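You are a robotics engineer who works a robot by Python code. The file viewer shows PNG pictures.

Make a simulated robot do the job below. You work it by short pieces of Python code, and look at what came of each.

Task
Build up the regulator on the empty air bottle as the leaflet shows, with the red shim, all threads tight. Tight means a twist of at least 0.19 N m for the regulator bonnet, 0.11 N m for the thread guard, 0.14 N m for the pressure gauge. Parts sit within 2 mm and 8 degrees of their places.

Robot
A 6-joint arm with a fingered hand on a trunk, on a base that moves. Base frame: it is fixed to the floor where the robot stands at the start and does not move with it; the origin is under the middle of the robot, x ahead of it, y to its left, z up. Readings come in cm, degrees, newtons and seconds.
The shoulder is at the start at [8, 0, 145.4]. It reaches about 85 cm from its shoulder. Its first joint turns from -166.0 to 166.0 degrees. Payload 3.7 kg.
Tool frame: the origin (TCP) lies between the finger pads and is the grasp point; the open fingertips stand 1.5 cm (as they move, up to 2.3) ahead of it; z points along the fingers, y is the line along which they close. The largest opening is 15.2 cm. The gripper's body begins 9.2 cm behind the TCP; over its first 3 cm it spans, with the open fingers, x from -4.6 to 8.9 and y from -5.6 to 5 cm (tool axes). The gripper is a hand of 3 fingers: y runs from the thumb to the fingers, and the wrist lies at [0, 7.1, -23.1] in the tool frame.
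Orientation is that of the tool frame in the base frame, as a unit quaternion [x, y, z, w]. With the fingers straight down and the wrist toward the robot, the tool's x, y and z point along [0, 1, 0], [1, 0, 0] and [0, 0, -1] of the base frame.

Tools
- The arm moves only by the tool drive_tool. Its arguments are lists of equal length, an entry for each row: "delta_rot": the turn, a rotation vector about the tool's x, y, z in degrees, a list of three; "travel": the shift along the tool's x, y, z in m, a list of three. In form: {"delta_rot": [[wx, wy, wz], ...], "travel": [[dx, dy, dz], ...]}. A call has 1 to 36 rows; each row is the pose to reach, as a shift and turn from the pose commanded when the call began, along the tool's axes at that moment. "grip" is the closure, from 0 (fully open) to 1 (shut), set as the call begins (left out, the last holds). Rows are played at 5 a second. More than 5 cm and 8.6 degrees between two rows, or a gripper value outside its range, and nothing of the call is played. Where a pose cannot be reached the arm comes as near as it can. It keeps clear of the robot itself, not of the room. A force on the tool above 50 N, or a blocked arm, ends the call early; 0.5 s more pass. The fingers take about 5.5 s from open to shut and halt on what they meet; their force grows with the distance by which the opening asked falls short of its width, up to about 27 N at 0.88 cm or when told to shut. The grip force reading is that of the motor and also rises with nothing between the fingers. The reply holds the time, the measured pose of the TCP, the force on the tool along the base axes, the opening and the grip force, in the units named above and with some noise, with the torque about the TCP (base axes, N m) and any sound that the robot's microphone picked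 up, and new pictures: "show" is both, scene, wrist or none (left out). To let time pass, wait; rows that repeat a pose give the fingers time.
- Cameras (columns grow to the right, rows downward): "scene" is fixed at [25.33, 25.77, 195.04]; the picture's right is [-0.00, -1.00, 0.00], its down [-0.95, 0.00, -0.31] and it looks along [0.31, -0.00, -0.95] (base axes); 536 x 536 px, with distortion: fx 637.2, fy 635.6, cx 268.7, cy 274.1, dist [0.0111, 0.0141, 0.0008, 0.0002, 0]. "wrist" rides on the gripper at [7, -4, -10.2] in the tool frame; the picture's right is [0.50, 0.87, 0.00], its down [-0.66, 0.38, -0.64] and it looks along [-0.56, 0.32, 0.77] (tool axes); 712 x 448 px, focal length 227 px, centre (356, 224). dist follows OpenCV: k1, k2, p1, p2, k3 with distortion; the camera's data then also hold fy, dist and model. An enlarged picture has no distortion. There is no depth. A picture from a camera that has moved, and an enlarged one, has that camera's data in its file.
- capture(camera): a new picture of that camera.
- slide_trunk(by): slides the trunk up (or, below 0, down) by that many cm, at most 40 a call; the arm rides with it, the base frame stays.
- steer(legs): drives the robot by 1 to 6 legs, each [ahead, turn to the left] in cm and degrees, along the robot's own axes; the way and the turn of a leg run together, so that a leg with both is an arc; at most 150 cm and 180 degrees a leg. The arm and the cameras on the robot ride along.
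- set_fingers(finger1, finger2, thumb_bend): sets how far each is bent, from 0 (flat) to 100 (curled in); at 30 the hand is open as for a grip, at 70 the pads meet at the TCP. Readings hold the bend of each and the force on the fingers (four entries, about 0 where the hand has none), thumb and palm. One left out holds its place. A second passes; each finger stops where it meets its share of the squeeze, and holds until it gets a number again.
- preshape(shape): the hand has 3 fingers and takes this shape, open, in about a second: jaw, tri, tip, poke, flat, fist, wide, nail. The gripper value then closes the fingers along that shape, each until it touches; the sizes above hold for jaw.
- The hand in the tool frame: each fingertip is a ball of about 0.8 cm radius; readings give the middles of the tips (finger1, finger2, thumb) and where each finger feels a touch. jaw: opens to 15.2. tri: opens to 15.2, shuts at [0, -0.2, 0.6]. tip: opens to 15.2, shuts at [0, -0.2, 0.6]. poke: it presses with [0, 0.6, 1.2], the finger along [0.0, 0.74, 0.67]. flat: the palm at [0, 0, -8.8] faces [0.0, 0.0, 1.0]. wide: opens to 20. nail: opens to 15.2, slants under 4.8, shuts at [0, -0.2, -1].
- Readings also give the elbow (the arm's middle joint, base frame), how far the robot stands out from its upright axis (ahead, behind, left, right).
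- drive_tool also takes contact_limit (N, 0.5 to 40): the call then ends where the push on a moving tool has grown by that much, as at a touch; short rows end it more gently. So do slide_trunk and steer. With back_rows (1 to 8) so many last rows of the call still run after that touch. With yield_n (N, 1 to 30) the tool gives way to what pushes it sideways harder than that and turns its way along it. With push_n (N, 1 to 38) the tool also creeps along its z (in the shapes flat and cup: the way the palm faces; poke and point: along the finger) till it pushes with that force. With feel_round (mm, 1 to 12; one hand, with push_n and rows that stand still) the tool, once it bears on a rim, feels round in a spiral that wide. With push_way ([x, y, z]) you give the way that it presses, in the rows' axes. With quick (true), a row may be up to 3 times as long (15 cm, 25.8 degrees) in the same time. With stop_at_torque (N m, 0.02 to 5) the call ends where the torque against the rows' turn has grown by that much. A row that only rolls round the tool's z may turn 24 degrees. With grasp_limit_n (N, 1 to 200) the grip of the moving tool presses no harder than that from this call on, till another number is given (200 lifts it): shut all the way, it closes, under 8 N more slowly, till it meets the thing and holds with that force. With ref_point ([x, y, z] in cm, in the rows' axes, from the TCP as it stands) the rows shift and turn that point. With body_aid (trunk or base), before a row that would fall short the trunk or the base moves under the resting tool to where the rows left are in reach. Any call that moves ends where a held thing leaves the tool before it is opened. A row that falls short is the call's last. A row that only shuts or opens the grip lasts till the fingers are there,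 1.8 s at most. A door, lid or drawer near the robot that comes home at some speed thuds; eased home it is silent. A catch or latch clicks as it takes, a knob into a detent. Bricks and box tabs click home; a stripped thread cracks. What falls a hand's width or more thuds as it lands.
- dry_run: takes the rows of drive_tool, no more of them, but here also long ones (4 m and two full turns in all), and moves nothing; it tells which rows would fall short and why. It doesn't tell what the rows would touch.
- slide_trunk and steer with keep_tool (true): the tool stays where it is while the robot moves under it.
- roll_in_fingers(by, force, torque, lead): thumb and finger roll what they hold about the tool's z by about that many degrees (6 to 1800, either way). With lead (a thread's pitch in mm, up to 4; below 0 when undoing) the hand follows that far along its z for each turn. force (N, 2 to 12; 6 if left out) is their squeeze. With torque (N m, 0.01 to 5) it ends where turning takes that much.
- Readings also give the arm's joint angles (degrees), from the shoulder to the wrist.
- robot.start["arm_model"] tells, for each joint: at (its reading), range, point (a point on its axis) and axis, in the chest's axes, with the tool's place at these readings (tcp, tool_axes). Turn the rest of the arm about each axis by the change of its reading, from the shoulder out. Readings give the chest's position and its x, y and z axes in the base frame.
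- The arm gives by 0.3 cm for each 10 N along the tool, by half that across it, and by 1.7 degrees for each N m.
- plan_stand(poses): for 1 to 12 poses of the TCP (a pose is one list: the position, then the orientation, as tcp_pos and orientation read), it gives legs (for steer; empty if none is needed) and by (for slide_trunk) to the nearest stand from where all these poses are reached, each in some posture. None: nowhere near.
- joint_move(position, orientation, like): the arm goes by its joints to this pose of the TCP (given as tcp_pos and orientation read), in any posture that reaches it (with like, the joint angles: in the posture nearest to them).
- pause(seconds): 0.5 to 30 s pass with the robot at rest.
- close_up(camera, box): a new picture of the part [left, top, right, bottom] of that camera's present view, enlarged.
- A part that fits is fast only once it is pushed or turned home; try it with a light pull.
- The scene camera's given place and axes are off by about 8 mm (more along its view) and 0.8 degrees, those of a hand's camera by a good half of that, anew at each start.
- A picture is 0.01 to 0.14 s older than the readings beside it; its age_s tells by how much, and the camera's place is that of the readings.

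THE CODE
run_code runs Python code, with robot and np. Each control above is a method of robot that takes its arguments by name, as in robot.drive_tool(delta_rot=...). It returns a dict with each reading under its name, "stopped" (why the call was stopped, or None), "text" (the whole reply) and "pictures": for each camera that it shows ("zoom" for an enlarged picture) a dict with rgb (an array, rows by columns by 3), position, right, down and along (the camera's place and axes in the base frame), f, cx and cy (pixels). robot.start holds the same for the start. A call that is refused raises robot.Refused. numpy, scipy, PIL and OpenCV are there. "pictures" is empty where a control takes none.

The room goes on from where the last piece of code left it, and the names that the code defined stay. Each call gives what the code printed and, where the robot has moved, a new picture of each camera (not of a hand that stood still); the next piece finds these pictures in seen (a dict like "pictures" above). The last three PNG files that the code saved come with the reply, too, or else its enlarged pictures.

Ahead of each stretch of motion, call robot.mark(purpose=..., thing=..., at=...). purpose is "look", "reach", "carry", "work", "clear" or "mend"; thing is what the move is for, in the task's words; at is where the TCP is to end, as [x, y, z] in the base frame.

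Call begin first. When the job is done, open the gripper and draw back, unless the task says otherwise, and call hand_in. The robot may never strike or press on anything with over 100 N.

Request:
begin()

```text
The code runs in /workdir/runs/start0.
t: 0.0
tcp_pos: [22.23, 44.84, 98.7]
orientation: [0.707, 0.707, 0.0, 0.0]
force: [0.1, 0.3, -0.1]
ft_torque: [0.01, 0.01, -0.02]
width: 15.19
grip_force: 0.0
shape: jaw
bend: [30.0, 30.0, 30.0]
finger forces: [0.0, 0.0, 0.0, 0.1, 0.0, 0.0]
fingertips: [[7.3, 4.21, 0.61], [-7.33, 4.25, 0.62], [0.0, -8.44, 0.6]]
joint angles: [-64.6, 36.7, 0.0, 64.6, 39.8, -114.9, 77.5]
elbow: [17.84, 20.84, 120.11]
trunk travel left (down, up): [-81.4, 2.6]
robot x, y, heading: [0.34, -0.0, 0.3]
stands out: [34.9, 26.8, 54.3, 30.4]
chest position: [-0.05, 0.08, 145.34]
chest axes: [[1.0, 0.0, 0.0], [0.0, 1.0, -0.0002], [0.0, 0.0002, 1.0]]
at 0 s; pictures: scene, wrist
```

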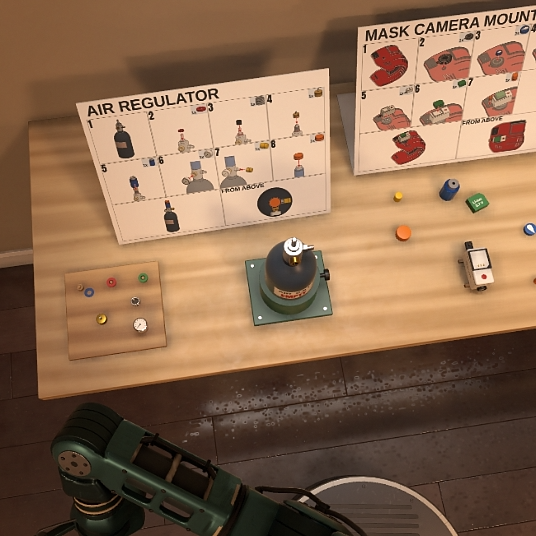

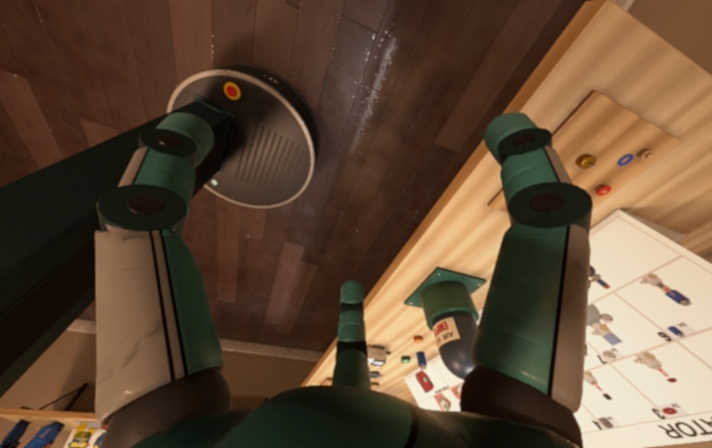

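```python
from PIL import Image
import cv2
print(robot.start.keys())
print(robot.start['arm_model'])
def zoom(cam, box, name):
    r=robot.close_up(camera=cam, box=box)
    p=r['pictures']['zoom']
    Image.fromarray(p['rgb']).save(name)
    return p
z1=zoom('scene',[70,60,210,200],'z1.png')
z2=zoom('scene',[195,65,335,205],'z2.png')
z3=zoom('scene',[55,250,175,370],'z3.png')
print({k:v for k,v in z3.items() if k!='rgb'}, z3['rgb'].shape)
```

```text
dict_keys(['stopped', 'text', 't', 'tcp_pos', 'orientation', 'force', 'ft_torque', 'width', 'grip_force', 'shape', 'bend', 'finger forces', 'fingertips', 'joint angles', 'elbow', 'trunk travel left (down, up)', 'robot x, y, heading', 'stands out', 'chest position', 'chest axes', 'pictures', 'arm_model'])
{'at': [-64.56, 36.73, 0.0, 64.56, 39.78, -114.88, 77.47], 'range': [[-164.0, 164.0], [-66.0, 124.0], [0.0, 0.0], [2.0, 147.0], [-164.0, 164.0], [-115.0, 55.0], [-172.0, 172.0]], 'point': [[8.0, -0.02, 9.83], [8.0, -0.02, 0.01], [10.63, 5.51, -8.2], [17.98, 20.95, -25.25], [21.8, 28.99, -27.04], [29.3, 44.75, -23.56], [24.8, 44.75, -28.92]], 'axis': [[0.0, 0.0002, -1.0], [0.903, -0.4296, -0.0001], [0.0, 0.0, 0.0], [0.903, -0.4296, -0.0001], [0.4213, 0.8855, 0.196], [0.7478, -0.2169, -0.6275], [-0.6428, 0.0002, -0.7661]], 'slides': [False, False, False, False, False, False, False], 'tcp': [22.23, 44.75, -46.61], 'tool_axes': [[0.0001, 1.0, 0.0002], [1.0, -0.0001, 0.0], [0.0, 0.0002, -1.0]]}
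{'position': array([ 25.33,  25.77, 195.04]), 'right': array([-0.0016, -1.    ,  0.    ]), 'down': array([-0.9523,  0.0015, -0.3052]), 'along': array([ 3.052e-01, -5.000e-04, -9.523e-01]), 'f': 2840.4, 'cx': 952.3, 'cy': 107.7, 'age_s': 0.072} (536, 536, 3)
at 0 s; pictures: z1.png, z2.png, z3.png
```

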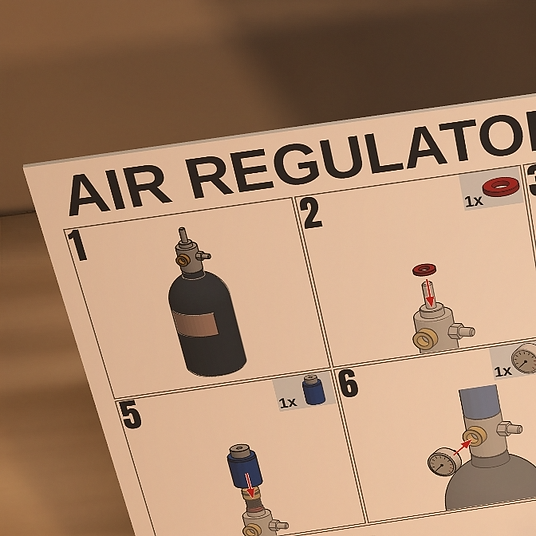

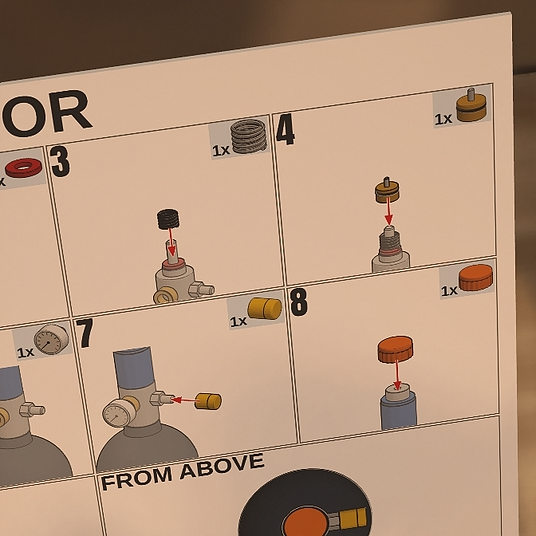

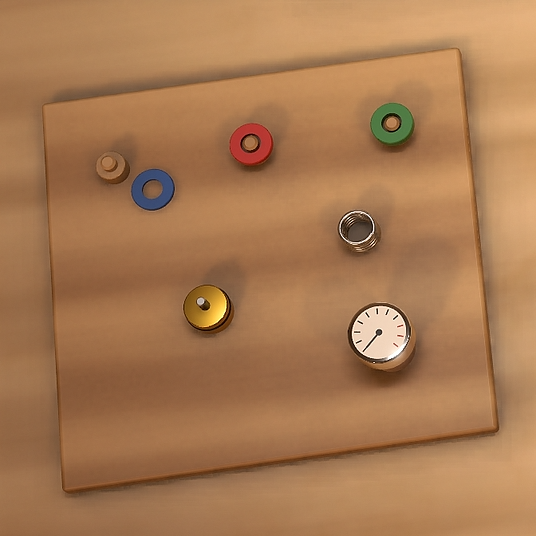

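```python
z4=zoom('scene',[140,140,310,250],'z1.png')
z5=zoom('scene',[240,230,340,330],'z2.png')
z6=zoom('scene',[380,160,490,270],'z3.png')
```

```text
at 0 s; pictures: z1.png, z2.png, z3.png
```

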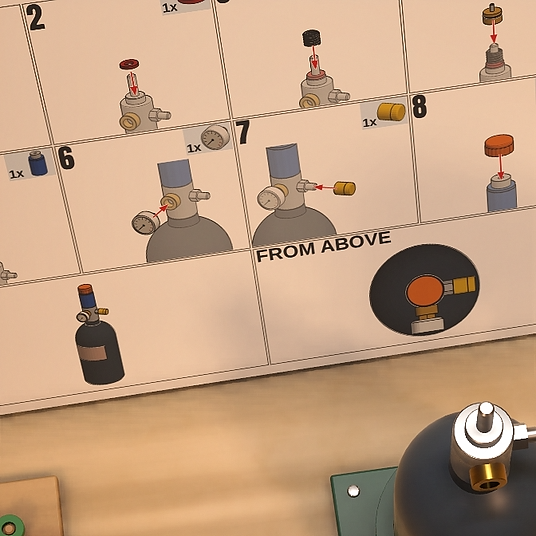

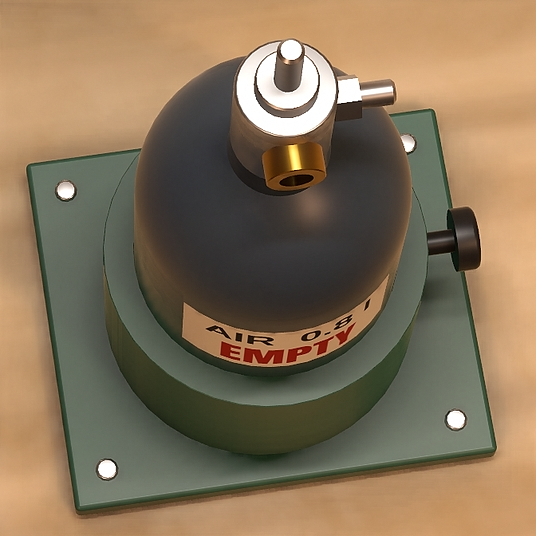

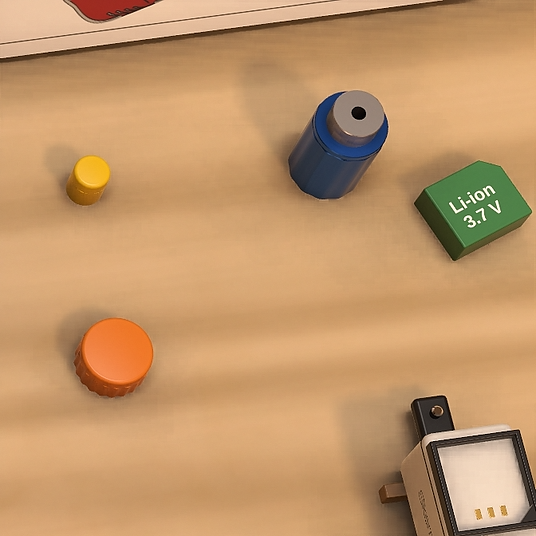

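```python
zoom('scene',[150,85,240,175],'z1.png')
zoom('scene',[240,80,330,170],'z2.png')
zoom('scene',[210,135,300,225],'z3.png')
```

```text
at 0 s; pictures: z1.png, z2.png, z3.png
```

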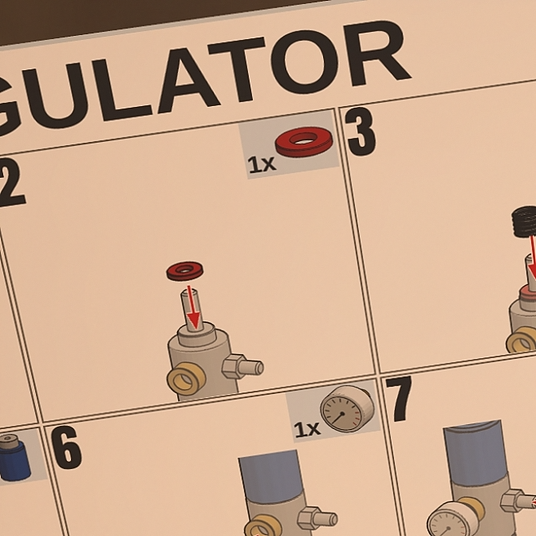

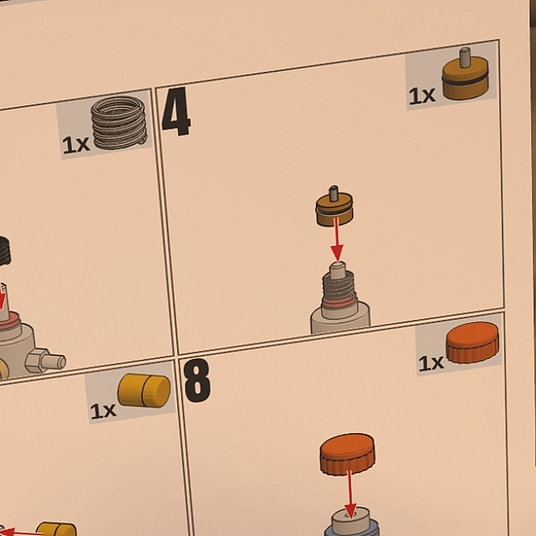

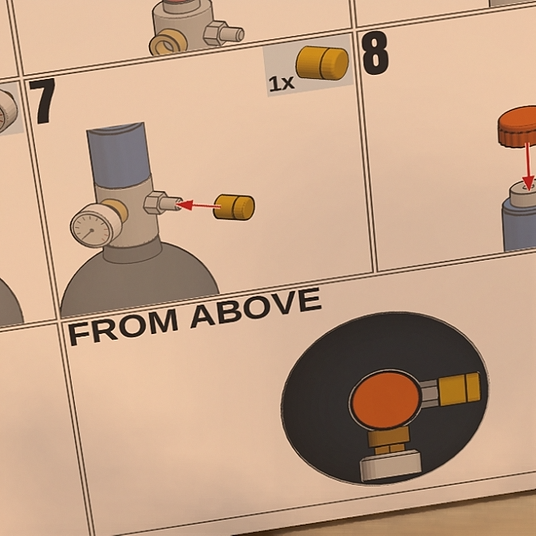

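```python
w1=zoom('wrist',[540,80,700,220],'z1.png')
w2=zoom('wrist',[390,250,510,400],'z2.png')
w3=zoom('wrist',[340,310,460,410],'z3.png')
for w in (w1,w2,w3): print({k:v for k,v in w.items() if k!='rgb'}, w['rgb'].shape)
print({k:v for k,v in robot.start['pictures']['wrist'].items() if k!='rgb'})
print({k:v for k,v in robot.start['pictures']['scene'].items() if k!='rgb'})
```

```text
{'position': array([ 18.17,  51.73, 108.9 ]), 'right': array([8.667e-01, 4.988e-01, 1.000e-04]), 'down': array([ 0.3817, -0.6634,  0.6436]), 'along': array([ 0.3211, -0.5578, -0.7654]), 'f': 727.3, 'cx': -427.2, 'cy': 460.8, 'age_s': 0.087} (448, 712, 3)
{'position': array([ 18.17,  51.73, 108.9 ]), 'right': array([8.667e-01, 4.988e-01, 1.000e-04]), 'down': array([ 0.3817, -0.6634,  0.6436]), 'along': array([ 0.3211, -0.5578, -0.7654]), 'f': 678.8, 'cx': 75.3, 'cy': -77.7, 'age_s': 0.087} (448, 712, 3)
{'position': array([ 18.17,  51.73, 108.9 ]), 'right': array([8.667e-01, 4.988e-01, 1.000e-04]), 'down': array([ 0.3817, -0.6634,  0.6436]), 'along': array([ 0.3211, -0.5578, -0.7654]), 'f': 1018.2, 'cx': 158.9, 'cy': -385.3, 'age_s': 0.087} (448, 712, 3)
{'position': array([ 18.17,  51.73, 108.9 ]), 'right': array([8.667e-01, 4.988e-01, 1.000e-04]), 'down': array([ 0.3817, -0.6634,  0.6436]), 'along': array([ 0.3211, -0.5578, -0.7654]), 'f': 227.3, 'cx': 356.0, 'cy': 224.0, 'age_s': 0.087}
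{'position': array([ 25.33,  25.77, 195.04]), 'right': array([-0.0016, -1.    ,  0.    ]), 'down': array([-0.9523,  0.0015, -0.3052]), 'along': array([ 3.052e-01, -5.000e-04, -9.523e-01]), 'f': 637.2, 'cx': 268.7, 'cy': 274.1, 'fy': 635.6, 'dist': array([0.0111, 0.0141, 0.0008, 0.0002, 0.    ]), 'model': 'radial', 'age_s': 0.072}
at 0 s; pictures: z1.png, z2.png, z3.png
```

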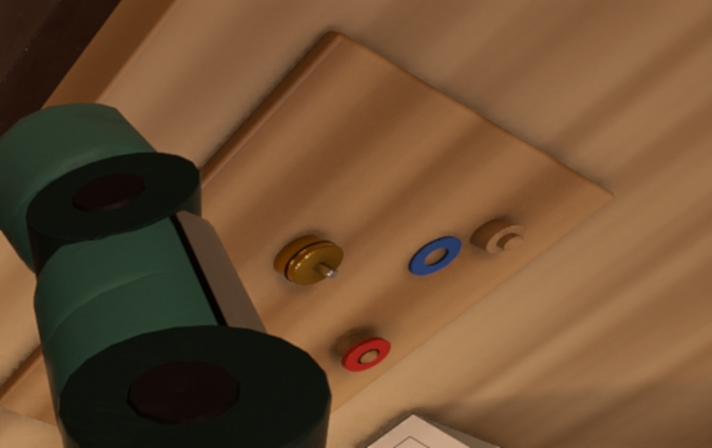

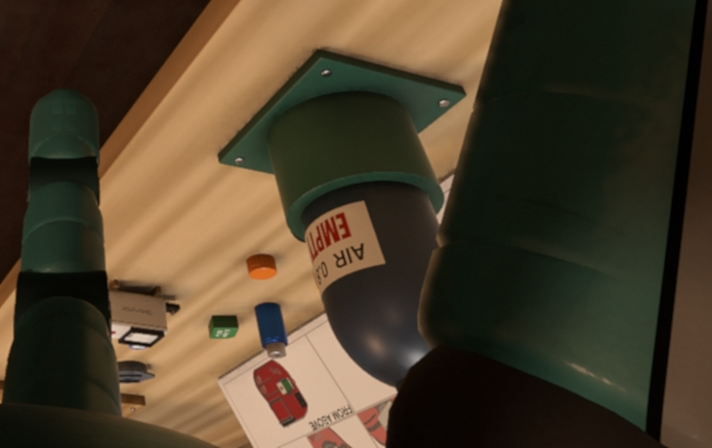

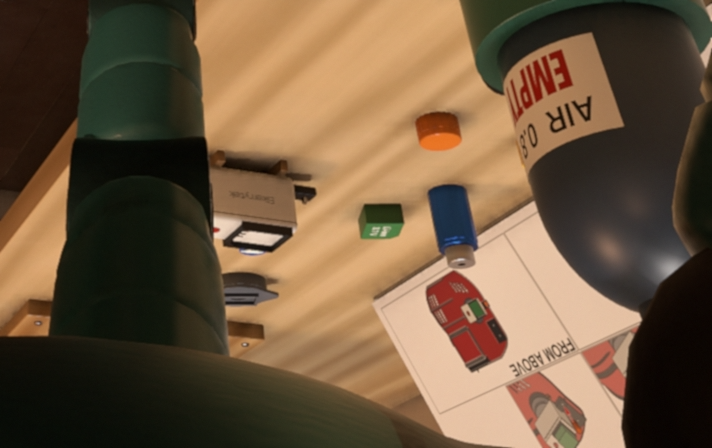

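```python
from scipy.spatial.transform import Rotation as Rot
np.set_printoptions(precision=2, suppress=True)
def ray(p,u,v):
    d=np.array(p['along'])+(u-p['cx'])/p['f']*np.array(p['right'])+(v-p['cy'])/p.get('fy',p['f'])*np.array(p['down'])
    return np.array(p['position'],float), d/np.linalg.norm(d)
def tri(*obs):
    A=np.zeros((3,3));b=np.zeros(3)
    rs=[ray(*o) for o in obs]
    for o,d in rs:
        M=np.eye(3)-np.outer(d,d);A+=M;b+=M@o
    X=np.linalg.solve(A,b)
    return X,[round(float(np.linalg.norm(np.cross(X-o,d))),2) for o,d in rs]
def onz(p,u,v,z):
    o,d=ray(p,u,v);return o+d*(z-o[2])/d[2]
def proj(p,X):
    d=np.array(X,float)-p['position']
    return np.array([p['cx']+p['f']*(d@p['right'])/(d@p['along']),p['cy']+p.get('fy',p['f'])*(d@p['down'])/(d@p['along'])]).T
print('tray near-left',tri((z3,63,490),(w1,338,34)))
print('tray far-left',tri((z3,44,104),(w1,613,194)))
print('blue',tri((z3,153,189),(w1,435,256)))
print('red',tri((z3,251,143),(w1,367,355)))
print('piston tip',tri((z3,201,301),(w1,331,273)))
print('peg top',tri((z3,109,161),(w1,514,243)))
print('screw nl',tri((z5,107,468),(w2,326,72)))
print('screw fl',tri((z5,66,189),(w2,444,103)))
print('screw nr',tri((z5,456,419),(w2,239,160)))
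print('orange top',tri((z6,116,351),(w3,440,141)))
print('bonnet top',tri((z6,358,113),(w3,461,261)))
```

```text
tray near-left (array([46.36, 62.26, 77.15]), [0.6, 0.6])
tray far-left (array([63.31, 64.83, 77.2 ]), [0.44, 0.44])
blue (array([59.23, 59.51, 77.76]), [0.52, 0.52])
red (array([60.92, 55.18, 78.81]), [0.54, 0.54])
piston tip (array([53.76, 56.49, 79.68]), [0.58, 0.58])
peg top (array([60.23, 61.26, 78.72]), [0.48, 0.48])
screw nl (array([53.65, 26.97, 78.83]), [0.56, 0.56])
screw fl (array([64.1 , 28.47, 78.66]), [0.51, 0.51])
screw nr (array([55.39, 14.82, 78.97]), [0.46, 0.46])
orange top (array([70.85, -0.85, 79.  ]), [0.34, 0.34])
bonnet top (array([ 79.9 , -10.45,  82.16]), [0.24, 0.24])
at 0 s; pictures: none, as the robot has not moved
```

```python
S0=robot.start['pictures']['scene']
zt=77.3
for n,(u,v) in dict(edgeL=(40,397),edgeR=(535,326),leafBL=(120,243),leafBR=(330,212),leaf2BL=(355,175),leaf2BR=(535,153)).items(): print(n,onz(S0,u,v,zt))
print('spring',onz(z3,357,228,79),'gauge',onz(z3,379,332,80.5),'yellow',onz(z6,91,171,79.5))
sc=[onz(z5,u,v,78.5) for u,v in [(107,468),(66,189),(456,419),(407,143)]]
print(sc,np.mean(sc,0))
for z in (100,102,104,106,108): print(z,onz(z5,291,49,z),onz(z5,289,82,z),onz(z5,297,180,z),onz(z5,394,92,z))
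AM=robot.start['arm_model']
q0=np.array(AM['at']);PT=np.array(AM['point']);AX=np.array(AM['axis']);RG=np.array(AM['range'])
T0=np.array(AM['tcp']);R0=np.array(AM['tool_axes']).T
idx=[0,1,3,4,5,6]
def fk(q,full=False):
    R=np.eye(3);t=np.zeros(3);pts=[];axs=[]
    for i in idx:
        pts.append(R@PT[i]+t);axs.append(R@AX[i]/np.linalg.norm(AX[i]))
        Ri=Rot.from_rotvec(AX[i]/np.linalg.norm(AX[i])*np.radians(q[i]-q0[i])).as_matrix()
        t=t+R@(PT[i]-Ri@PT[i]);R=R@Ri
    if full: return R@T0+t,R@R0,np.array(pts),np.array(axs)
    return R@T0+t,R@R0
print(fk(np.zeros(7),True))
```

```text
edgeL [39.49 67.53 77.3 ]
edgeR [ 52.65 -24.63  77.3 ]
leafBL [69.57 55.01 77.3 ]
leafBR [76.14 13.41 77.3 ]
leaf2BL [84.34  8.05 77.3 ]
leaf2BR [ 89.32 -29.36  77.3 ]
spring [57.21 50.91 79.  ] gauge [52.35 49.4  80.5 ] yellow [78.8  -0.03 79.5 ]
[array([54.13, 27.38, 78.5 ]), array([64.47, 28.89, 78.5 ]), array([55.88, 15.06, 78.5 ]), array([66.21, 16.54, 78.5 ])] [60.17 21.97 78.5 ]
100 [ 61.64  21.63 100.  ] [ 60.6   21.71 100.  ] [ 57.52  21.51 100.  ] [ 60.27  18.59 100.  ]
102 [ 60.88  21.72 102.  ] [ 59.85  21.79 102.  ] [ 56.84  21.6  102.  ] [ 59.54  18.74 102.  ]
104 [ 60.12  21.81 104.  ] [ 59.11  21.88 104.  ] [ 56.17  21.69 104.  ] [ 58.8   18.89 104.  ]
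106 [ 59.35  21.89 106.  ] [ 58.37  21.96 106.  ] [ 55.49  21.78 106.  ] [ 58.07  19.05 106.  ]
108 [ 58.59  21.98 108.  ] [ 57.63  22.05 108.  ] [ 54.81  21.87 108.  ] [ 57.33  19.2  108.  ]
(array([ 17.39,  -0.01, -82.5 ]), array([[ 0.  ,  0.77,  0.64],
       [ 1.  , -0.  ,  0.  ],
       [ 0.  ,  0.64, -0.77]]), array([[  8.  ,  -0.02,   9.83],
       [  8.  ,  -0.02,   0.01],
       [ 11.5 ,  -0.02, -34.12],
       [  8.  ,  -0.01, -42.5 ],
       [  7.99,  -0.01, -60.3 ],
       [  7.99,  -0.01, -67.3 ]]), array([[ 0.,  0., -1.],
       [-0., -1., -0.],
       [-0., -1., -0.],
       [ 0.,  0., -1.],
       [-0., -1., -0.],
       [-0.,  0., -1.]]))
at 0 s; pictures: none, as the robot has not moved
```

```python
Tz,Rz_,Pz,Az=fk(np.zeros(7),True)
Wt=Rz_.T@(Pz[4]-Tz);print(Wt)
L1=np.hypot(3.5,34.13);L2=np.hypot(3.51,26.18);a1=np.arctan2(3.5,34.13);a2=np.arctan2(-3.51,26.18)
def rz(d): return Rot.from_euler('z',d,degrees=True).as_matrix()
def _rz(a): c,s=np.cos(a),np.sin(a);return np.array([[c,-s,0],[s,c,0],[0,0,1]])
def _ry(a): c,s=np.cos(a),np.sin(a);return np.array([[c,0,s],[0,1,0],[-s,0,c]])
def wrap(a): return (a+180)%360-180
def ik(P,R,stand):
    bx,by,h,cz=stand
    Rb=_rz(np.radians(h));p=Rb.T@(np.array(P,float)-[bx,by,cz]);R=Rb.T@R
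    W=p+R@Wt-[8,0,0];out=[]
    D=np.linalg.norm(W)
    if D>L1+L2: return []
    c=(D*D-L1*L1-L2*L2)/(2*L1*L2)
    if abs(c)>1: return []
    e=np.arccos(c)
    for sg in (1,-1):
        q1=-np.arctan2(sg*W[1],sg*W[0]);r=sg*np.hypot(W[0],W[1])
        t1=np.arctan2(r,-W[2])-np.arctan2(L2*np.sin(e),L1+L2*np.cos(e))
        q2=t1-a1;q4=e+a1-a2
        M=(_rz(-q1)@_ry(-(q2+q4))).T@R@Rz_.T
        for s in (1,-1):
            b=s*np.arccos(np.clip(M[2,2],-1,1))
            a=np.arctan2(s*M[1,2],s*M[0,2]);g=np.arctan2(s*M[2,1],-s*M[2,0])
            q=wrap(np.degrees([q1,q2,0,q4,-a,-b,-g]))
            m=min(min(q[i]-RG[i,0],RG[i,1]-q[i]) for i in idx)
            out.append((m,q,(sg,s)))
    return out
def best(P,R,stand,br=None):
    o=[x for x in ik(P,R,stand) if br is None or x[2]==br]
    return max(o,key=lambda x:x[0]) if o else (-99,None,None)
def Rdown(az):  # az: azimuth of tool y
    y=np.array([np.cos(np.radians(az)),np.sin(np.radians(az)),0]);z=np.array([0,0,-1.]);return np.array([np.cross(y,z),y,z]).T
def Rhor(az,roll): # z horizontal at azimuth az; roll 0: tool y up
    z=np.array([np.cos(np.radians(az)),np.sin(np.radians(az)),0]);y=np.array([0,0,1.]);return np.array([np.cross(y,z),y,z]).T@rz(roll)
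print(ik([22.23,44.84,98.7],Rdown(0),(0,0,0,145.4)))
pts=dict(shim=(61,55,80),spring=(57,51,79),pist=(54,56.5,79),gauge=(52.4,49.4,80),bon=(80,-10.5,81),yel=(79,0,79),org=(71,-1,79),top=(60,22,104),top2=(60,22,112))
def report(st):
    print('stand',st)
    print('      ',*['%4d'%a for a in range(0,360,20)])
    for n,P in pts.items():
        for br in ((1,1),(1,-1)): print('%6s'%n,*['%4d'%best(P,Rdown(a),st,br)[0] for a in range(0,360,20)])
    for br in ((1,1),(1,-1)): print(' gaugI',*['%4d'%best((55.5,21.2,100),Rhor(8,a),st,br)[0] for a in range(0,360,20)])
    for br in ((1,1),(1,-1)): print('  capI',*['%4d'%best((60.6,17.5,100),Rhor(98,a),st,br)[0] for a in range(0,360,20)])
report((17,20,60,130));report((15,14,45,122))
```

```text
[  0.     7.07 -23.05]
[(np.float64(0.33838239931492353), array([ -64.59,   36.86,    0.  ,   64.15,   39.7 , -114.66,   77.3 ]), (1, 1)), (np.float64(-59.66161760068508), array([ -64.59,   36.86,    0.  ,   64.15, -140.3 ,  114.66, -102.7 ]), (1, -1)), (np.float64(-26.19048135907113), array([ 115.41,  -92.19,    0.  ,   64.15, -136.12,  -56.88,   30.47]), (-1, 1)), (np.float64(-26.19048135907113), array([ 115.41,  -92.19,    0.  ,   64.15,   43.88,   56.88, -149.53]), (-1, -1))]
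stand (17, 20, 60, 130)
          0   20   40   60   80  100  120  140  160  180  200  220  240  260  280  300  320  340
  shim  -99  -99  -99  -99    6    7   14   23   33   33   10   -1   22   37   28   18   10    5
  shim  -99  -99  -99  -99  -53  -52  -45  -36  -26  -18  -11  -11  -14  -22  -31  -41  -49  -54
spring  -11  -14  -14  -12   -7    0    8   19   29   31    8    0   23   33   23   12    2   -5
spring  -71  -74  -74  -72  -67  -60  -51  -40  -30  -20  -14  -13  -17  -26  -36  -47  -57  -65
  pist   -7  -10  -11  -11   -7   -2    6   15   26   36   18   -5   13   35   28   17    7    0
  pist  -67  -70  -71  -71  -67  -62  -53  -44  -33  -23  -15  -14  -14  -21  -31  -42  -52  -60
 gauge  -19  -24  -25  -22  -16   -8    1   12   23   31   10   -2   19   29   18    7   -2  -12
 gauge  -79  -84  -85  -82  -76  -68  -58  -47  -36  -26  -19  -17  -21  -30  -41  -52  -62  -72
   bon  -99  -99  -99  -99  -99  -99  -99  -99  -99  -99  -99  -99  -99  -99  -99  -99  -99  -99
   bon  -99  -99  -99  -99  -99  -99  -99  -99  -99  -99  -99  -99  -99  -99  -99  -99  -99  -99
   yel  -99  -99  -99  -99  -99  -99  -99  -99  -99  -99  -99  -99  -99  -99  -99  -99  -99  -99
   yel  -99  -99  -99  -99  -99  -99  -99  -99  -99  -99  -99  -99  -99  -99  -99  -99  -99  -99
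   org  -99  -99  -99  -99  -99   29   35    7    5   33   31  -99  -99  -99  -99  -99  -99  -99
   org  -99  -99  -99  -99  -99   -6    0   -5   -7    0   -5  -99  -99  -99  -99  -99  -99  -99
   top  -61  -50  -40  -30  -22  -16  -11   -9   -8   -8   -8  -10  -14  -20  -28  -37  -47  -58
   top -121 -110 -100  -90  -82  -76  -71  -69  -68  -68  -68  -70  -74  -80  -88  -97 -107 -118
  top2  -54  -47  -39  -31  -25  -21  -19  -20  -21  -21  -20  -19  -20  -24  -29  -37  -45  -52
  top2 -114 -107  -99  -91  -85  -81  -79  -80  -81  -81  -80  -79  -80  -84  -89  -97 -105 -112
 gaugI    4    7   12   13   14   17   23   31   34   23    8  -13   20   17   12    8    4    3
 gaugI  -26  -37  -43  -46  -45  -42  -36  -28  -17   -4    9   23   19    0   12    4  -14  -12
  capI  -10  -13  -99  -99  -99  -99  -99  -99  -99  -99  -99  -99    7    3    0   10    3   -3
  capI  -70  -73  -99  -99  -99  -99  -99  -99  -99  -99  -99  -99  -52  -46  -46  -49  -56  -63
stand (15, 14, 45, 122)
          0   20   40   60   80  100  120  140  160  180  200  220  240  260  280  300  320  340
  shim  -99  -99  -99  -99  -99    8    8   15   24   31   14   -6   12   32   25   16    9    6
  shim  -99  -99  -99  -99  -99  -51  -51  -44  -35  -28  -22  -20  -21  -27  -34  -43  -50  -53
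spring  -15  -19  -20  -19  -15   -9    0    8   18   26   13   -7   11   27   18    9    0   -8
spring  -75  -79  -80  -79  -75  -69  -60  -51  -41  -33  -27  -25  -27  -32  -41  -50  -59  -68
  pist   -8  -12  -12  -12  -11   -7   -1    7   17   25   20    0    4   24   24   15    5   -2
  pist  -68  -72  -72  -72  -71  -67  -61  -52  -42  -34  -27  -23  -24  -28  -35  -44  -54  -62
 gauge  -23  -30  -33  -31  -26  -18   -8    1   11   19   13   -4    8   21   13    4   -5  -15
 gauge  -83  -90  -93  -91  -86  -78  -68  -58  -48  -40  -34  -31  -32  -38  -46  -55  -65  -75
   bon  -99  -99  -99  -99  -99  -99  -99  -99  -99  -99  -99  -99  -99  -99  -99  -99  -99  -99
   bon  -99  -99  -99  -99  -99  -99  -99  -99  -99  -99  -99  -99  -99  -99  -99  -99  -99  -99
   yel  -99  -99  -99  -99  -99  -99   30   20   -6   16   33  -99  -99  -99  -99  -99  -99  -99
   yel  -99  -99  -99  -99  -99  -99   -7   -4  -14   -3   -7  -99  -99  -99  -99  -99  -99  -99
   org  -99  -99  -99   13   20   28   32   11   -5   16   34   26   18   12  -99  -99  -99  -99
   org  -99  -99  -99  -46  -39  -31  -23  -18  -17  -19  -25  -33  -41  -47  -99  -99  -99  -99
   top  -54  -51  -43  -35  -28  -23  -20  -19  -20  -21  -21  -19  -19  -22  -26  -33  -41  -49
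   top -114 -111 -103  -95  -88  -83  -80  -79  -80  -81  -81  -79  -79  -82  -86  -93 -101 -109
  top2  -48  -46  -40  -34  -28  -24  -23  -25  -28  -30  -29  -26  -24  -24  -26  -31  -38  -44
  top2 -108 -106 -100  -94  -88  -84  -83  -85  -88  -90  -89  -86  -84  -84  -86  -91  -98 -104
 gaugI  -12  -10   -7   -2    1    6   10   12   14    8    5   10    6    2   -2   -6  -10  -12
 gaugI  -38  -41  -40  -37  -31  -23  -14   -2   11   14   -7   10    6   -2  -11  -19  -27  -33
  capI  -20  -29  -37  -43  -47  -48  -44  -33  -19   -4    8   17    0    4   18   10    0  -10
  capI  -80  -89  -97 -103 -107 -108 -104  -93  -79  -64  -51  -42  -36  -36  -41  -49  -59  -70
at 0 s; pictures: none, as the robot has not moved
```

```python
def rep2(bx,by,h,items):
    print('stand',bx,by,h,'shoulder',np.array([bx,by])+8*np.array([np.cos(np.radians(h)),np.sin(np.radians(h))]))
    print('          ',*['%4d'%a for a in range(0,360,20)])
    for n,cz in items:
        st=(bx,by,h,cz)
        if n=='gaugI': f=lambda a:best((55.5,21.2,100),Rhor(8,a),st,(1,1))
        elif n=='gaugO': f=lambda a:best((50,20.5,100),Rhor(8,a),st,(1,1))
        elif n=='capI': f=lambda a:best((60.6,17.5,100),Rhor(98,a),st,(1,1))
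        elif n=='capO': f=lambda a:best((61.2,13,100),Rhor(98,a),st,(1,1))
        else: f=lambda a:best(pts[n],Rdown(a),st,(1,1))
        print('%6s %3d'%(n,cz),*['%4d'%f(a)[0] for a in range(0,360,20)])
it=[('shim',140),('shim',132),('spring',140),('pist',140),('gauge',140),('top',132),('top',140),('top',147),('top2',140),('top2',147),('bon',120),('bon',110),('yel',125),('org',132),('gaugI',140),('gaugI',132),('gaugO',140),('capI',140),('capI',125),('capO',125)]
rep2(12,24,75,it);rep2(14,10,20,it);rep2(14,16,50,it)
```

```text
stand 12 24 75 shoulder [14.07 31.73]
              0   20   40   60   80  100  120  140  160  180  200  220  240  260  280  300  320  340
  shim 140  -99  -99  -99  -99  -99  -99  -99  -99   23   38    4   17   34  -99  -99  -99  -99  -99
  shim 132  -99  -99  -99  -99  -99  -99   30   36   45   26    0   10   35   42   33   16  -99  -99
spring 140  -99  -99  -99  -99  -99  -99   25   43   53   31    0   18   46   48   34  -99  -99  -99
  pist 140  -99  -99  -99  -99  -99  -99  -99   38   50   41   11    5   36   51   41   17  -99  -99
 gauge 140  -99  -99  -99   14   14   19   28   38   50   28    0   15   42   44   32   23   16   14
   top 132  -46  -39  -30  -21  -12   -4    1    4   -2    0    4    0   -6  -14  -23  -32  -41  -47
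   top 140  -35  -30  -23  -14   -4    4   11   15   -1    2   16   10    2   -6  -15  -24  -32  -36
   top 147  -23  -19  -13   -5    4   13   22   19    0    4   23   21   11    2   -7  -15  -20  -23
  top2 140  -46  -39  -30  -21  -12   -4    1    4   -2    0    4    0   -6  -14  -23  -32  -41  -47
  top2 147  -37  -32  -24  -15   -5    3   10   14   -1    1   14    9    1   -7  -16  -26  -33  -37
   bon 120  -99  -99  -99  -99  -99  -99  -99  -99  -99  -99  -99  -99  -99  -99  -99  -99  -99  -99
   bon 110  -99  -99  -99  -99  -99  -99  -99  -99  -99  -99  -99  -99  -99  -99  -99  -99  -99  -99
   yel 125  -99  -99  -99  -99  -99  -99  -99  -99  -99  -99  -99  -99  -99  -99  -99  -99  -99  -99
   org 132  -99  -99  -99  -99  -99  -99  -99  -99  -99  -99  -99  -99  -99  -99  -99  -99  -99  -99
 gaugI 140   35   38   30   24   21   20   21   24   30   17    5   -7   -7   18   43   38   34   33
 gaugI 132   20   23   21   19   19   22   27   34   33   22   10   -4    0   30   25   21   18   18
 gaugO 140   30   31   21   14   11   10   11   16   23   23   13    4   -5  -15    4   33   29   28
  capI 140  -99  -99  -99  -99  -99  -99  -99  -99  -99  -99  -99  -99  -99  -99  -99  -99  -99  -99
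  capI 125  -99  -99  -99  -99  -99  -99  -99  -99  -99  -99  -99  -99  -99  -99  -99  -99  -99  -99
  capO 125  -99  -99  -99  -99  -99  -99  -99  -99  -99  -99  -99  -99  -99  -99  -99  -99  -99  -99
stand 14 10 20 shoulder [21.52 12.74]
              0   20   40   60   80  100  120  140  160  180  200  220  240  260  280  300  320  340
  shim 140  -99  -99  -99  -99  -99  -99  -99  -99  -99  -99  -99  -99  -99  -99  -99  -99  -99  -99
  shim 132  -99  -99  -99  -99  -99  -99  -99  -99  -99   18   33    2   12   34  -99  -99  -99  -99
spring 140  -99  -99  -99  -99  -99  -99  -99  -99  -99  -99   33    6   17   30  -99  -99  -99  -99
  pist 140  -99  -99  -99  -99  -99  -99  -99  -99  -99  -99  -99  -99  -99  -99  -99  -99  -99  -99
 gauge 140  -99  -99  -99  -99  -99  -99  -99  -99   39   50   38    8    8   38   50   38  -99  -99
   top 132  -57  -60  -50  -39  -30  -21  -14   -9   -5   -4   -4   -4   -7  -12  -18  -26  -36  -46
   top 140  -48  -49  -43  -34  -24  -14   -5    2    8    2   -3   10    4   -2  -11  -20  -30  -40
   top 147  -36  -37  -33  -25  -16   -6    4   13   21    5   -1   17   16    7   -2  -12  -22  -31
  top2 140  -57  -60  -50  -39  -30  -21  -14   -9   -5   -4   -4   -4   -7  -12  -18  -26  -36  -46
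  top2 147  -49  -51  -44  -35  -25  -15   -6    0    6    1   -3    8    3   -3  -12  -21  -31  -41
   bon 120  -99  -99  -99  -99  -99  -99   32   15   -5   19   29  -99  -99  -99  -99  -99  -99  -99
   bon 110  -99  -99  -99  -99  -99   30   31   10   -6   14   33   26  -99  -99  -99  -99  -99  -99
   yel 125  -99  -99  -99  -99  -99  -99   39   27    1    8   33   35  -99  -99  -99  -99  -99  -99
   org 132  -99  -99  -99  -99   29   37   46   24   -1   13   38   41   32   22  -99  -99  -99  -99
 gaugI 140   22   23   26   30   36   38   38   16   -6   -1   18   36   32   32   33   33   28   24
 gaugI 132    6    6    8   13   18   23   28   23   -4    0   23   34   31   26   21   16   11    7
 gaugO 140   19   20   22   27   29   30   32   18  -12    8   28   20   15   14   16   22   25   21
  capI 140    4   -2  -99  -99  -99  -99  -99  -99  -99  -99  -99  -99   16   16   -6   11   20   12
  capI 125  -15  -24  -32  -38  -41  -41  -35  -25  -12    0   13   23    3    2   23   16    6   -4
  capO 125  -17  -26  -34  -40  -44  -45  -44  -35  -21   -6    7   17    4    0   19   13    3   -6
stand 14 16 50 shoulder [19.14 22.13]
              0   20   40   60   80  100  120  140  160  180  200  220  240  260  280  300  320  340
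  shim 140  -99  -99  -99  -99  -99  -99  -99  -99  -99   22   26   -4   33  -99  -99  -99  -99  -99
  shim 132  -99  -99  -99  -99  -99  -99  -99   32   41   41   16   -5   21   45   40   27  -99  -99
spring 140  -99  -99  -99  -99  -99  -99  -99   28   44   49   21   -3   29   51   41   19  -99  -99
  pist 140  -99  -99  -99  -99  -99  -99  -99  -99   30   44   33    0   18   48   38  -99  -99  -99
 gauge 140  -99  -99  -99  -99  -99   17   22   31   42   47   21   -6   23   48   41   31   22   17
   top 132  -60  -52  -42  -32  -23  -15   -9   -4   -2   -7   -2   -5   -9  -15  -23  -32  -42  -53
   top 140  -48  -44  -36  -26  -16   -7    1    8    7   -7    7    7    1   -7  -16  -26  -36  -44
   top 147  -36  -33  -27  -18   -8    1   11   20   11   -7   11   20   11    1   -8  -18  -27  -33
  top2 140  -60  -52  -42  -32  -23  -15   -9   -4   -2   -7   -2   -5   -9  -15  -23  -32  -42  -53
  top2 147  -49  -45  -37  -27  -17   -8    0    6    6   -7    6    6    0   -8  -17  -27  -37  -46
   bon 120  -99  -99  -99  -99  -99  -99  -99  -99  -99  -99  -99  -99  -99  -99  -99  -99  -99  -99
   bon 110  -99  -99  -99  -99  -99  -99  -99  -99  -99  -99  -99  -99  -99  -99  -99  -99  -99  -99
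   yel 125  -99  -99  -99  -99  -99  -99  -99  -99  -99  -99  -99  -99  -99  -99  -99  -99  -99  -99
   org 132  -99  -99  -99  -99  -99  -99   36   16   -1   28   29  -99  -99  -99  -99  -99  -99  -99
 gaugI 140   24   26   30   34   30   29   30   33   22    4  -15    7   30   39   36   31   27   24
 gaugI 132    7   10   13   18   24   29   33   37   26    8  -15   14   29   24   18   13    9    7
 gaugO 140   20   22   26   21   15   13   15   20   28   13   -7    2   29   31   29   27   23   20
  capI 140  -99  -99  -99  -99  -99  -99  -99  -99  -99  -99  -99  -99  -99  -99  -99   -6   12   19
  capI 125  -15  -23  -28  -99  -99  -99  -99  -99  -99  -99   -2   10    9   -5   13   11    2   -6
  capO 125  -12  -16  -99  -99  -99  -99  -99  -99  -99  -99  -99    1   12   -4    7    9    2   -5
at 0 s; pictures: none, as the robot has not moved
```

```python
it=[('shim',122),('spring',122),('pist',122),('gauge',128),('top',147),('top2',147),('bon',120),('yel',122),('org',125),('gaugI',147),('gaugI',140),('gaugO',140),('capI',140),('capI',132),('capO',140)]
rep2(13,3.5,30,it)
for n,P,R,cz in [('shim',pts['shim'],Rdown(255),122),('top',pts['top'],Rdown(232),147),('bon',pts['bon'],Rdown(188),120),('gauge',pts['gauge'],Rdown(262),128)]+[('gI%d'%r,(55.5,21.2,100),Rhor(8,r),145) for r in range(0,360,30)]+[('cI%d'%r,(60.6,17.5,100),Rhor(98,r),140) for r in range(210,390,30)]:
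    print(n,best(P,R,(13,3.5,30,cz),(1,1))[:2])
zA=zoom('scene',[70,260,160,350],'z1.png')
zB=zoom('scene',[270,225,320,275],'z2.png')
zC=zoom('scene',[378,165,468,255],'z3.png')
```

```text
stand 13 3.5 30 shoulder [19.93  7.5 ]
              0   20   40   60   80  100  120  140  160  180  200  220  240  260  280  300  320  340
  shim 122  -99  -99  -99  -99  -99  -99  -99  -99  -99  -99   31    4    6   30  -99  -99  -99  -99
spring 122  -99  -99  -99  -99  -99  -99  -99  -99   29   36   26    3    4   27   36   29  -99  -99
  pist 122  -99  -99  -99  -99  -99  -99  -99  -99  -99   35   34   10   -1   22   43   22  -99  -99
 gauge 128  -99  -99  -99  -99  -99  -99  -99   20   27   36   30    7    1   25   38   29   22  -99
   top 147  -30  -33  -30  -24  -16   -6    3   13   21   11   -7   11   21   13    3   -6  -16  -24
  top2 147  -43  -46  -43  -35  -25  -15   -6    1    8    7   -7    7    8    1   -6  -15  -25  -35
   bon 120  -99  -99  -99  -99  -99  -99   30   20   -3   12   35  -99  -99  -99  -99  -99  -99  -99
   yel 122  -99  -99  -99  -99  -99  -99   38   31    7    1   25   42   19  -99  -99  -99  -99  -99
   org 125  -99  -99  -99    8   14   23   32   26    4    2   25   32   23   15    8  -99  -99  -99
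 gaugI 147   43   43   42   43   44   32   13   -4   -9    7   23   21   21   24   29   36   45   45
 gaugI 140   26   26   28   32   38   41   21   -2   -8    9   25   31   27   26   27   31   33   29
 gaugO 140   22   22   24   28   31   33   11  -13    1   17   26   19   14   13   14   19   27   25
  capI 140    8    1    1  -99  -99  -99  -99  -99  -99  -99  -99  -99   24   16   -7   14   26   17
  capI 132   -2  -12  -19  -25  -27  -99  -99  -99  -99   -8    8   22   20   -3   10   28   18    7
  capO 140    8    3  -99  -99  -99  -99  -99  -99  -99  -99  -99  -99  -99   20   -4   10   23   15
shim (np.float64(27.135898082023175), array([-16.02,  55.98,   0.  ,  35.66,  21.73, -57.32, 144.86]))
top (np.float64(22.66284057300038), array([ 15.97,  16.69,   0.  , 107.32,  23.31, -90.5 , 149.34]))
bon (np.float64(22.671955752086774), array([ 49.68,  54.99,   0.  ,  44.31,  19.41, -64.03, 149.33]))
gauge (np.float64(27.633263873787314), array([-17.94,  31.26,   0.  ,  71.61,  22.6 , -69.61, 144.37]))
gI0 (np.float64(38.331826753160954), array([ -9.47, -21.82,   0.  , 108.67, -33.44, -46.55,  45.9 ]))
gI30 (np.float64(39.100362890930455), array([  2.15, -24.  ,   0.  , 107.9 ,   5.16, -27.86,  30.82]))
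gI60 (np.float64(42.160542630805395), array([ 11.95, -23.84,   0.  , 101.95,  71.43, -25.92, -12.28]))
gI90 (np.float64(44.29889691636575), array([ 15.73, -21.7 ,   0.  ,  92.34, 116.39, -38.31, -32.32]))
gI120 (np.float64(15.631223757746852), array([ 11.96, -18.34,   0.  ,  81.28, 148.37, -52.26, -36.59]))
gI150 (np.float64(-13.345369021481929), array([  2.17, -14.38,   0.  ,  71.41, 177.35, -66.84, -34.33]))
gI180 (np.float64(7.905899704301731), array([  -9.45,  -10.75,    0.  ,   65.77, -156.09,  -80.39,  -25.7 ]))
gI210 (np.float64(26.068193823644705), array([ -18.79,   -8.76,    0.  ,   66.73, -131.95,  -88.93,  -12.39]))
gI240 (np.float64(23.772047872244528), array([ -24.3 ,   -8.93,    0.  ,   73.85, -110.19,  -91.23,    2.27]))
gI270 (np.float64(26.834709548834226), array([-26.08, -10.9 ,   0.  ,  84.34, -90.56, -88.17,  16.57]))
gI300 (np.float64(35.064353922074986), array([-24.31, -14.13,   0.  ,  95.24, -72.4 , -79.94,  29.92]))
gI330 (np.float64(42.96220763541322), array([-18.79, -18.08,   0.  , 104.04, -54.58, -65.91,  41.07]))
cI210 (-99, None)
cI240 (np.float64(24.055155361442644), array([ 49.88,  25.87,   0.  ,  38.85, 110.36, -90.94, 129.68]))
cI270 (np.float64(4.3320042181463805), array([ 50.53,  19.17,   0.  ,  58.74,  92.45, -78.79, 167.67]))
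cI300 (np.float64(14.716299031921523), array([  49.89,   18.84,    0.  ,   67.23,   71.63,  -81.05, -157.28]))
cI330 (np.float64(22.369052975893567), array([  48.25,   22.64,    0.  ,   66.89,   56.12,  -92.63, -129.34]))
cI360 (np.float64(8.690811202700417), array([  46.29,   29.3 ,    0.  ,   57.69,   46.68, -106.31, -108.49]))
at 0 s; pictures: z1.png, z2.png, z3.png
```

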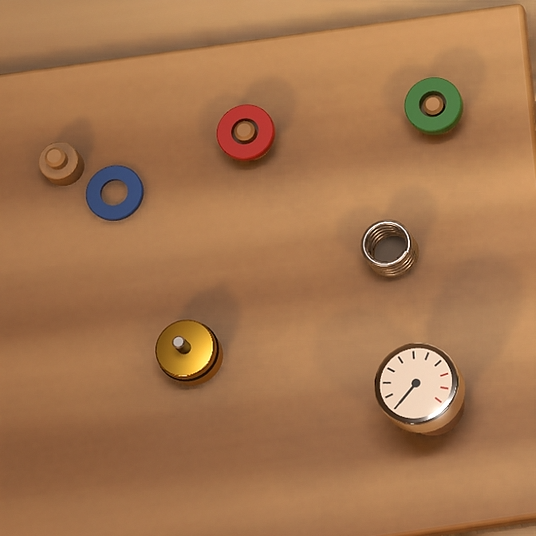

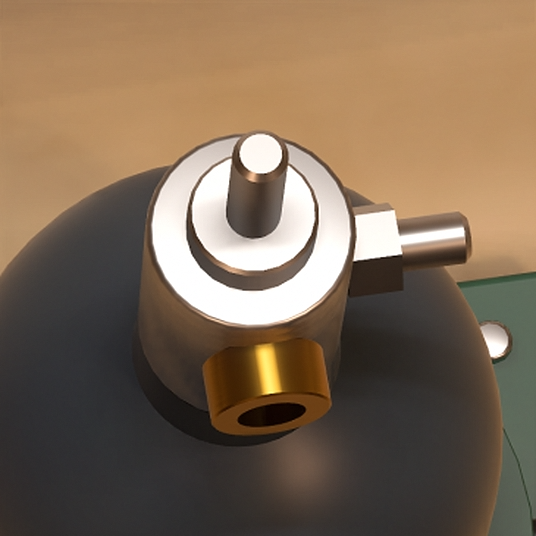

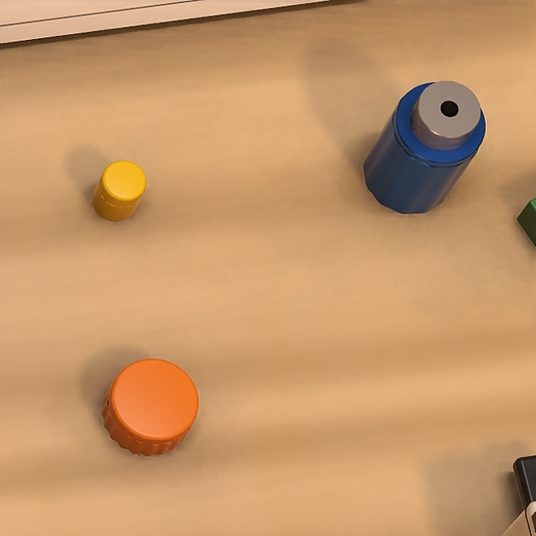

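```python
last=robot.start
def upd(r,show=True):
    global last
    last=r
    if show: print(r['text'])
    return r
def pose(r=None):
    r=r or last
    return np.array(r['tcp_pos'],float),Rot.from_quat(r['orientation']).as_matrix()
robot.mark(purpose='reach',thing='red shim',at=[61,55,80])
upd(robot.steer(legs=[[13.6,30]]))
upd(robot.preshape(shape='tip'))
r=robot.capture(camera='scene');print(r['text']);print({k:v for k,v in r['pictures']['scene'].items() if k!='rgb'})
```

```text
t: 2.0
tcp_pos: [9.73, 53.31, 98.92]
orientation: [0.499, 0.867, 0.0, 0.0]
force: [0.3, -0.3, -0.3]
ft_torque: [0.0, 0.01, 0.01]
width: 15.19
grip_force: 0.2
shape: jaw
bend: [30.0, 30.0, 30.0]
finger forces: [0.0, 0.1, 0.0, 0.1, 0.0, 0.0]
fingertips: [[7.3, 4.21, 0.61], [-7.33, 4.25, 0.62], [0.0, -8.44, 0.6]]
joint angles: [-64.6, 36.8, 0.0, 64.5, 39.8, -114.9, 77.5]
elbow: [18.02, 30.89, 120.29]
trunk travel left (down, up): [-81.4, 2.6]
robot x, y, heading: [13.32, 3.04, 30.3]
stands out: [34.8, 26.8, 54.3, 30.4]
chest position: [12.96, 3.36, 145.27]
chest axes: [[0.865, 0.5018, 0.0008], [-0.5018, 0.865, 0.0002], [-0.0006, -0.0006, 1.0]]
t: 2.9
tcp_pos: [9.73, 53.33, 98.71]
orientation: [0.499, 0.867, 0.0, 0.0]
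force: [1.1, -0.4, -0.2]
ft_torque: [0.02, -0.03, 0.05]
width: 15.19
grip_force: 0.0
shape: tip
bend: [30.0, 30.0, 30.0]
finger forces: [0.0, 0.1, 0.1, 0.1, 0.1, 0.0]
fingertips: [[7.3, 4.21, 0.61], [-7.33, 4.25, 0.62], [0.0, -8.44, 0.6]]
joint angles: [-64.6, 36.8, 0.0, 64.5, 39.8, -114.9, 77.5]
elbow: [18.08, 30.59, 119.95]
trunk travel left (down, up): [-81.4, 2.6]
robot x, y, heading: [13.32, 3.04, 30.3]
stands out: [34.9, 26.8, 54.4, 30.4]
chest position: [12.91, 3.42, 145.29]
chest axes: [[0.865, 0.5018, -0.0002], [-0.5018, 0.865, -0.0003], [0.0001, 0.0003, 1.0]]
taken
{'position': array([ 25.33,  25.77, 195.04]), 'right': array([-0., -1.,  0.]), 'down': array([-0.95,  0.  , -0.31]), 'along': array([ 0.31, -0.  , -0.95]), 'f': 637.2, 'cx': 268.7, 'cy': 274.1, 'fy': 635.6, 'dist': array([0.01, 0.01, 0.  , 0.  , 0.  ]), 'model': 'radial', 'age_s': 0.076}
at 3 s; pictures: scene, wrist
```

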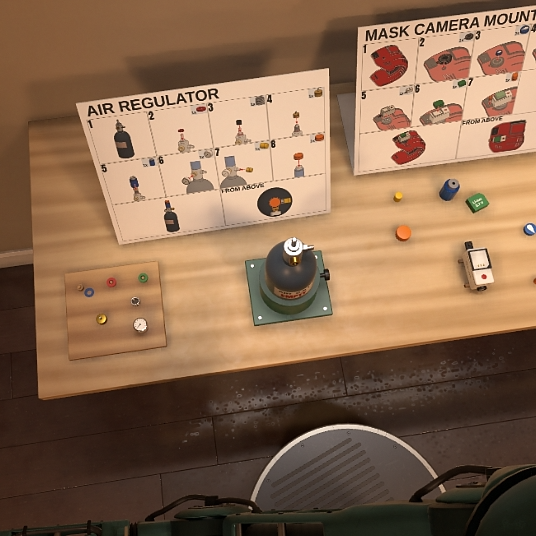

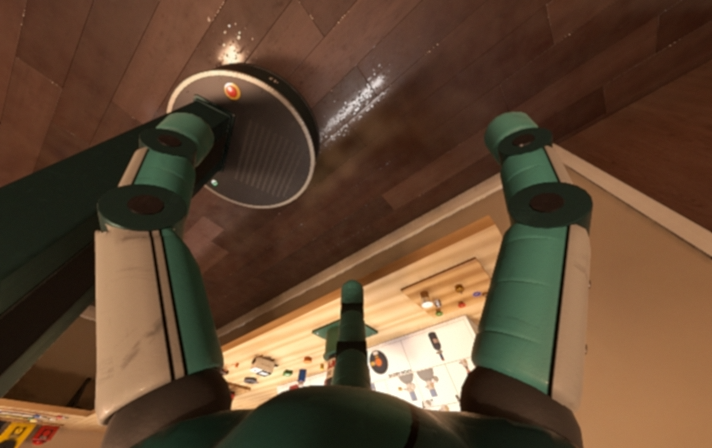

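```python
from scipy.spatial.transform import Slerp
Wopen=robot.capture(camera='wrist')['pictures']['wrist']
fo=[robot.close_up(camera='wrist',box=b)['pictures']['zoom'] for b in ([120,100,240,175],[460,100,580,175],[292,265,412,340])]
fo_r=last
def stand():
    c=last['chest position'];ax=last['chest axes'][0]
    return (c[0],c[1],np.degrees(np.arctan2(ax[1],ax[0])),c[2])
CMD=None
def cur(): return CMD if CMD is not None else pose()
def mkrows(wps,step=4.0,astep=7.5,ease=True):
    P0,Rb=cur();K=[(P0,Rb)]+[(np.array(p,float),R) for p,R in wps]
    cost=[max(np.linalg.norm(K[i+1][0]-K[i][0])/step,np.degrees(Rot.from_matrix(K[i][1].T@K[i+1][1]).magnitude())/astep,1e-6) for i in range(len(K)-1)]
    cum=np.r_[0,np.cumsum(cost)];tot=cum[-1]
    if ease and tot>2.5:
        n=int(np.ceil(tot-1.4));w=np.r_[0.5,np.ones(n),0.6,0.3]
    else: w=np.ones(max(1,int(np.ceil(tot-1e-6))))
    s=np.cumsum(w)/w.sum()*tot;poses=[]
    for x in s:
        i=min(np.searchsorted(cum,x-1e-9)-1,len(cost)-1);i=max(i,0);f=min(1,(x-cum[i])/cost[i])
        poses.append((K[i][0]+f*(K[i+1][0]-K[i][0]),K[i][1]@Rot.from_rotvec(f*Rot.from_matrix(K[i][1].T@K[i+1][1]).as_rotvec()).as_matrix()))
    return poses
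def torows(poses):
    P0,Rb=cur()
    return dict(delta_rot=[np.degrees(Rot.from_matrix(Rb.T@R).as_rotvec()).tolist() for p,R in poses],travel=[(Rb.T@(p-P0)/100).tolist() for p,R in poses])
def check(wps,**k):
    poses=mkrows(wps,**k);st=stand()
    print(len(poses),'rows; margins',[int(best(p,R,st,(1,1))[0]) for p,R in poses])
    print(robot.dry_run(**torows(poses))['text'])
def brief(r):
    P,R=pose(r)
    print('t',r['t'],'P',P,'z',np.round(R[:,2],3).tolist(),'az',round(np.degrees(np.arctan2(R[1,1],R[0,1]))%360,1),'F',r['force'],'T',r['ft_torque'],'w',r['width'],'gf',r['grip_force'],'ff',r['finger forces'],'tips',r['fingertips'],'q',r['joint angles'],'chest',r['chest position'][2],'stopped',r['stopped'])
    known=('t:','tcp_pos','orientation','force:','ft_torque','width','grip_force','shape','bend','finger forces','fingertips','joint angles','elbow','trunk travel','robot x','stands out','chest ')
    for l in r['text'].split('\n'):
        if not l.startswith(known): print('  >',l)
def go(wps,step=4.0,astep=7.5,ease=True,hold=0,**kw):
    global CMD
    poses=mkrows(wps,step,astep,ease);poses+= [poses[-1]]*hold
    r=robot.drive_tool(**torows(poses),**kw);upd(r,False);brief(r)
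    CMD=poses[-1] if (not r['stopped'] and 'push_n' not in kw and 'yield_n' not in kw) else None
    return r
def trunk(by,**kw):
    global CMD
    r=robot.slide_trunk(by=by,**kw);upd(r,False);brief(r)
    if CMD is not None and not r['stopped']:
        if not kw.get('keep_tool'): CMD=(CMD[0]+[0,0,by],CMD[1])
    else: CMD=None
    return r
def G(w): return float(np.clip(1-w/15.2,0,1))
wps=[((35,56,105),Rdown(315)),((59.5,54,110),Rdown(255))]
check(wps)
if min(best(p,R,stand(),(1,1))[0] for p,R in mkrows(wps))>0:
    go(wps,grip=G(3.4))
for i,f in enumerate(fo): Image.fromarray(f['rgb']).save('z%d.png'%(i+1))
```

```text
20 rows; margins [0, 1, 2, 3, 5, 6, 8, 10, 13, 15, 17, 19, 21, 24, 26, 29, 27, 23, 20, 19]
every row is in reach
fingertips at the last pose, as now bent (base frame): [[65.5, 48.1, 109.5], [51.4, 51.8, 109.5], [61.7, 62.1, 109.5]]
t 7.4 P [ 59.78  53.93 110.17] z [-0.002, 0.002, -1.0] az 254.8 F [-1.1, -0.1, 0.8] T [-0.01, -0.01, -0.01] w 3.31 gf 0.0 ff [0.1, 0.1, 0.1, 0.0, 0.0, 0.0] tips [[2.2, 1.31, 0.64], [-2.16, 1.16, 0.55], [-0.02, -2.5, 0.68]] q [-16.1, 52.2, 0.0, 58.6, 18.6, -75.3, 152.4] chest 145.29 stopped None
  > joints allow a turn about the tool's z of: [10.0, -40.0]
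at 7 s; pictures: scene, wrist, z1.png, z2.png, z3.png
```

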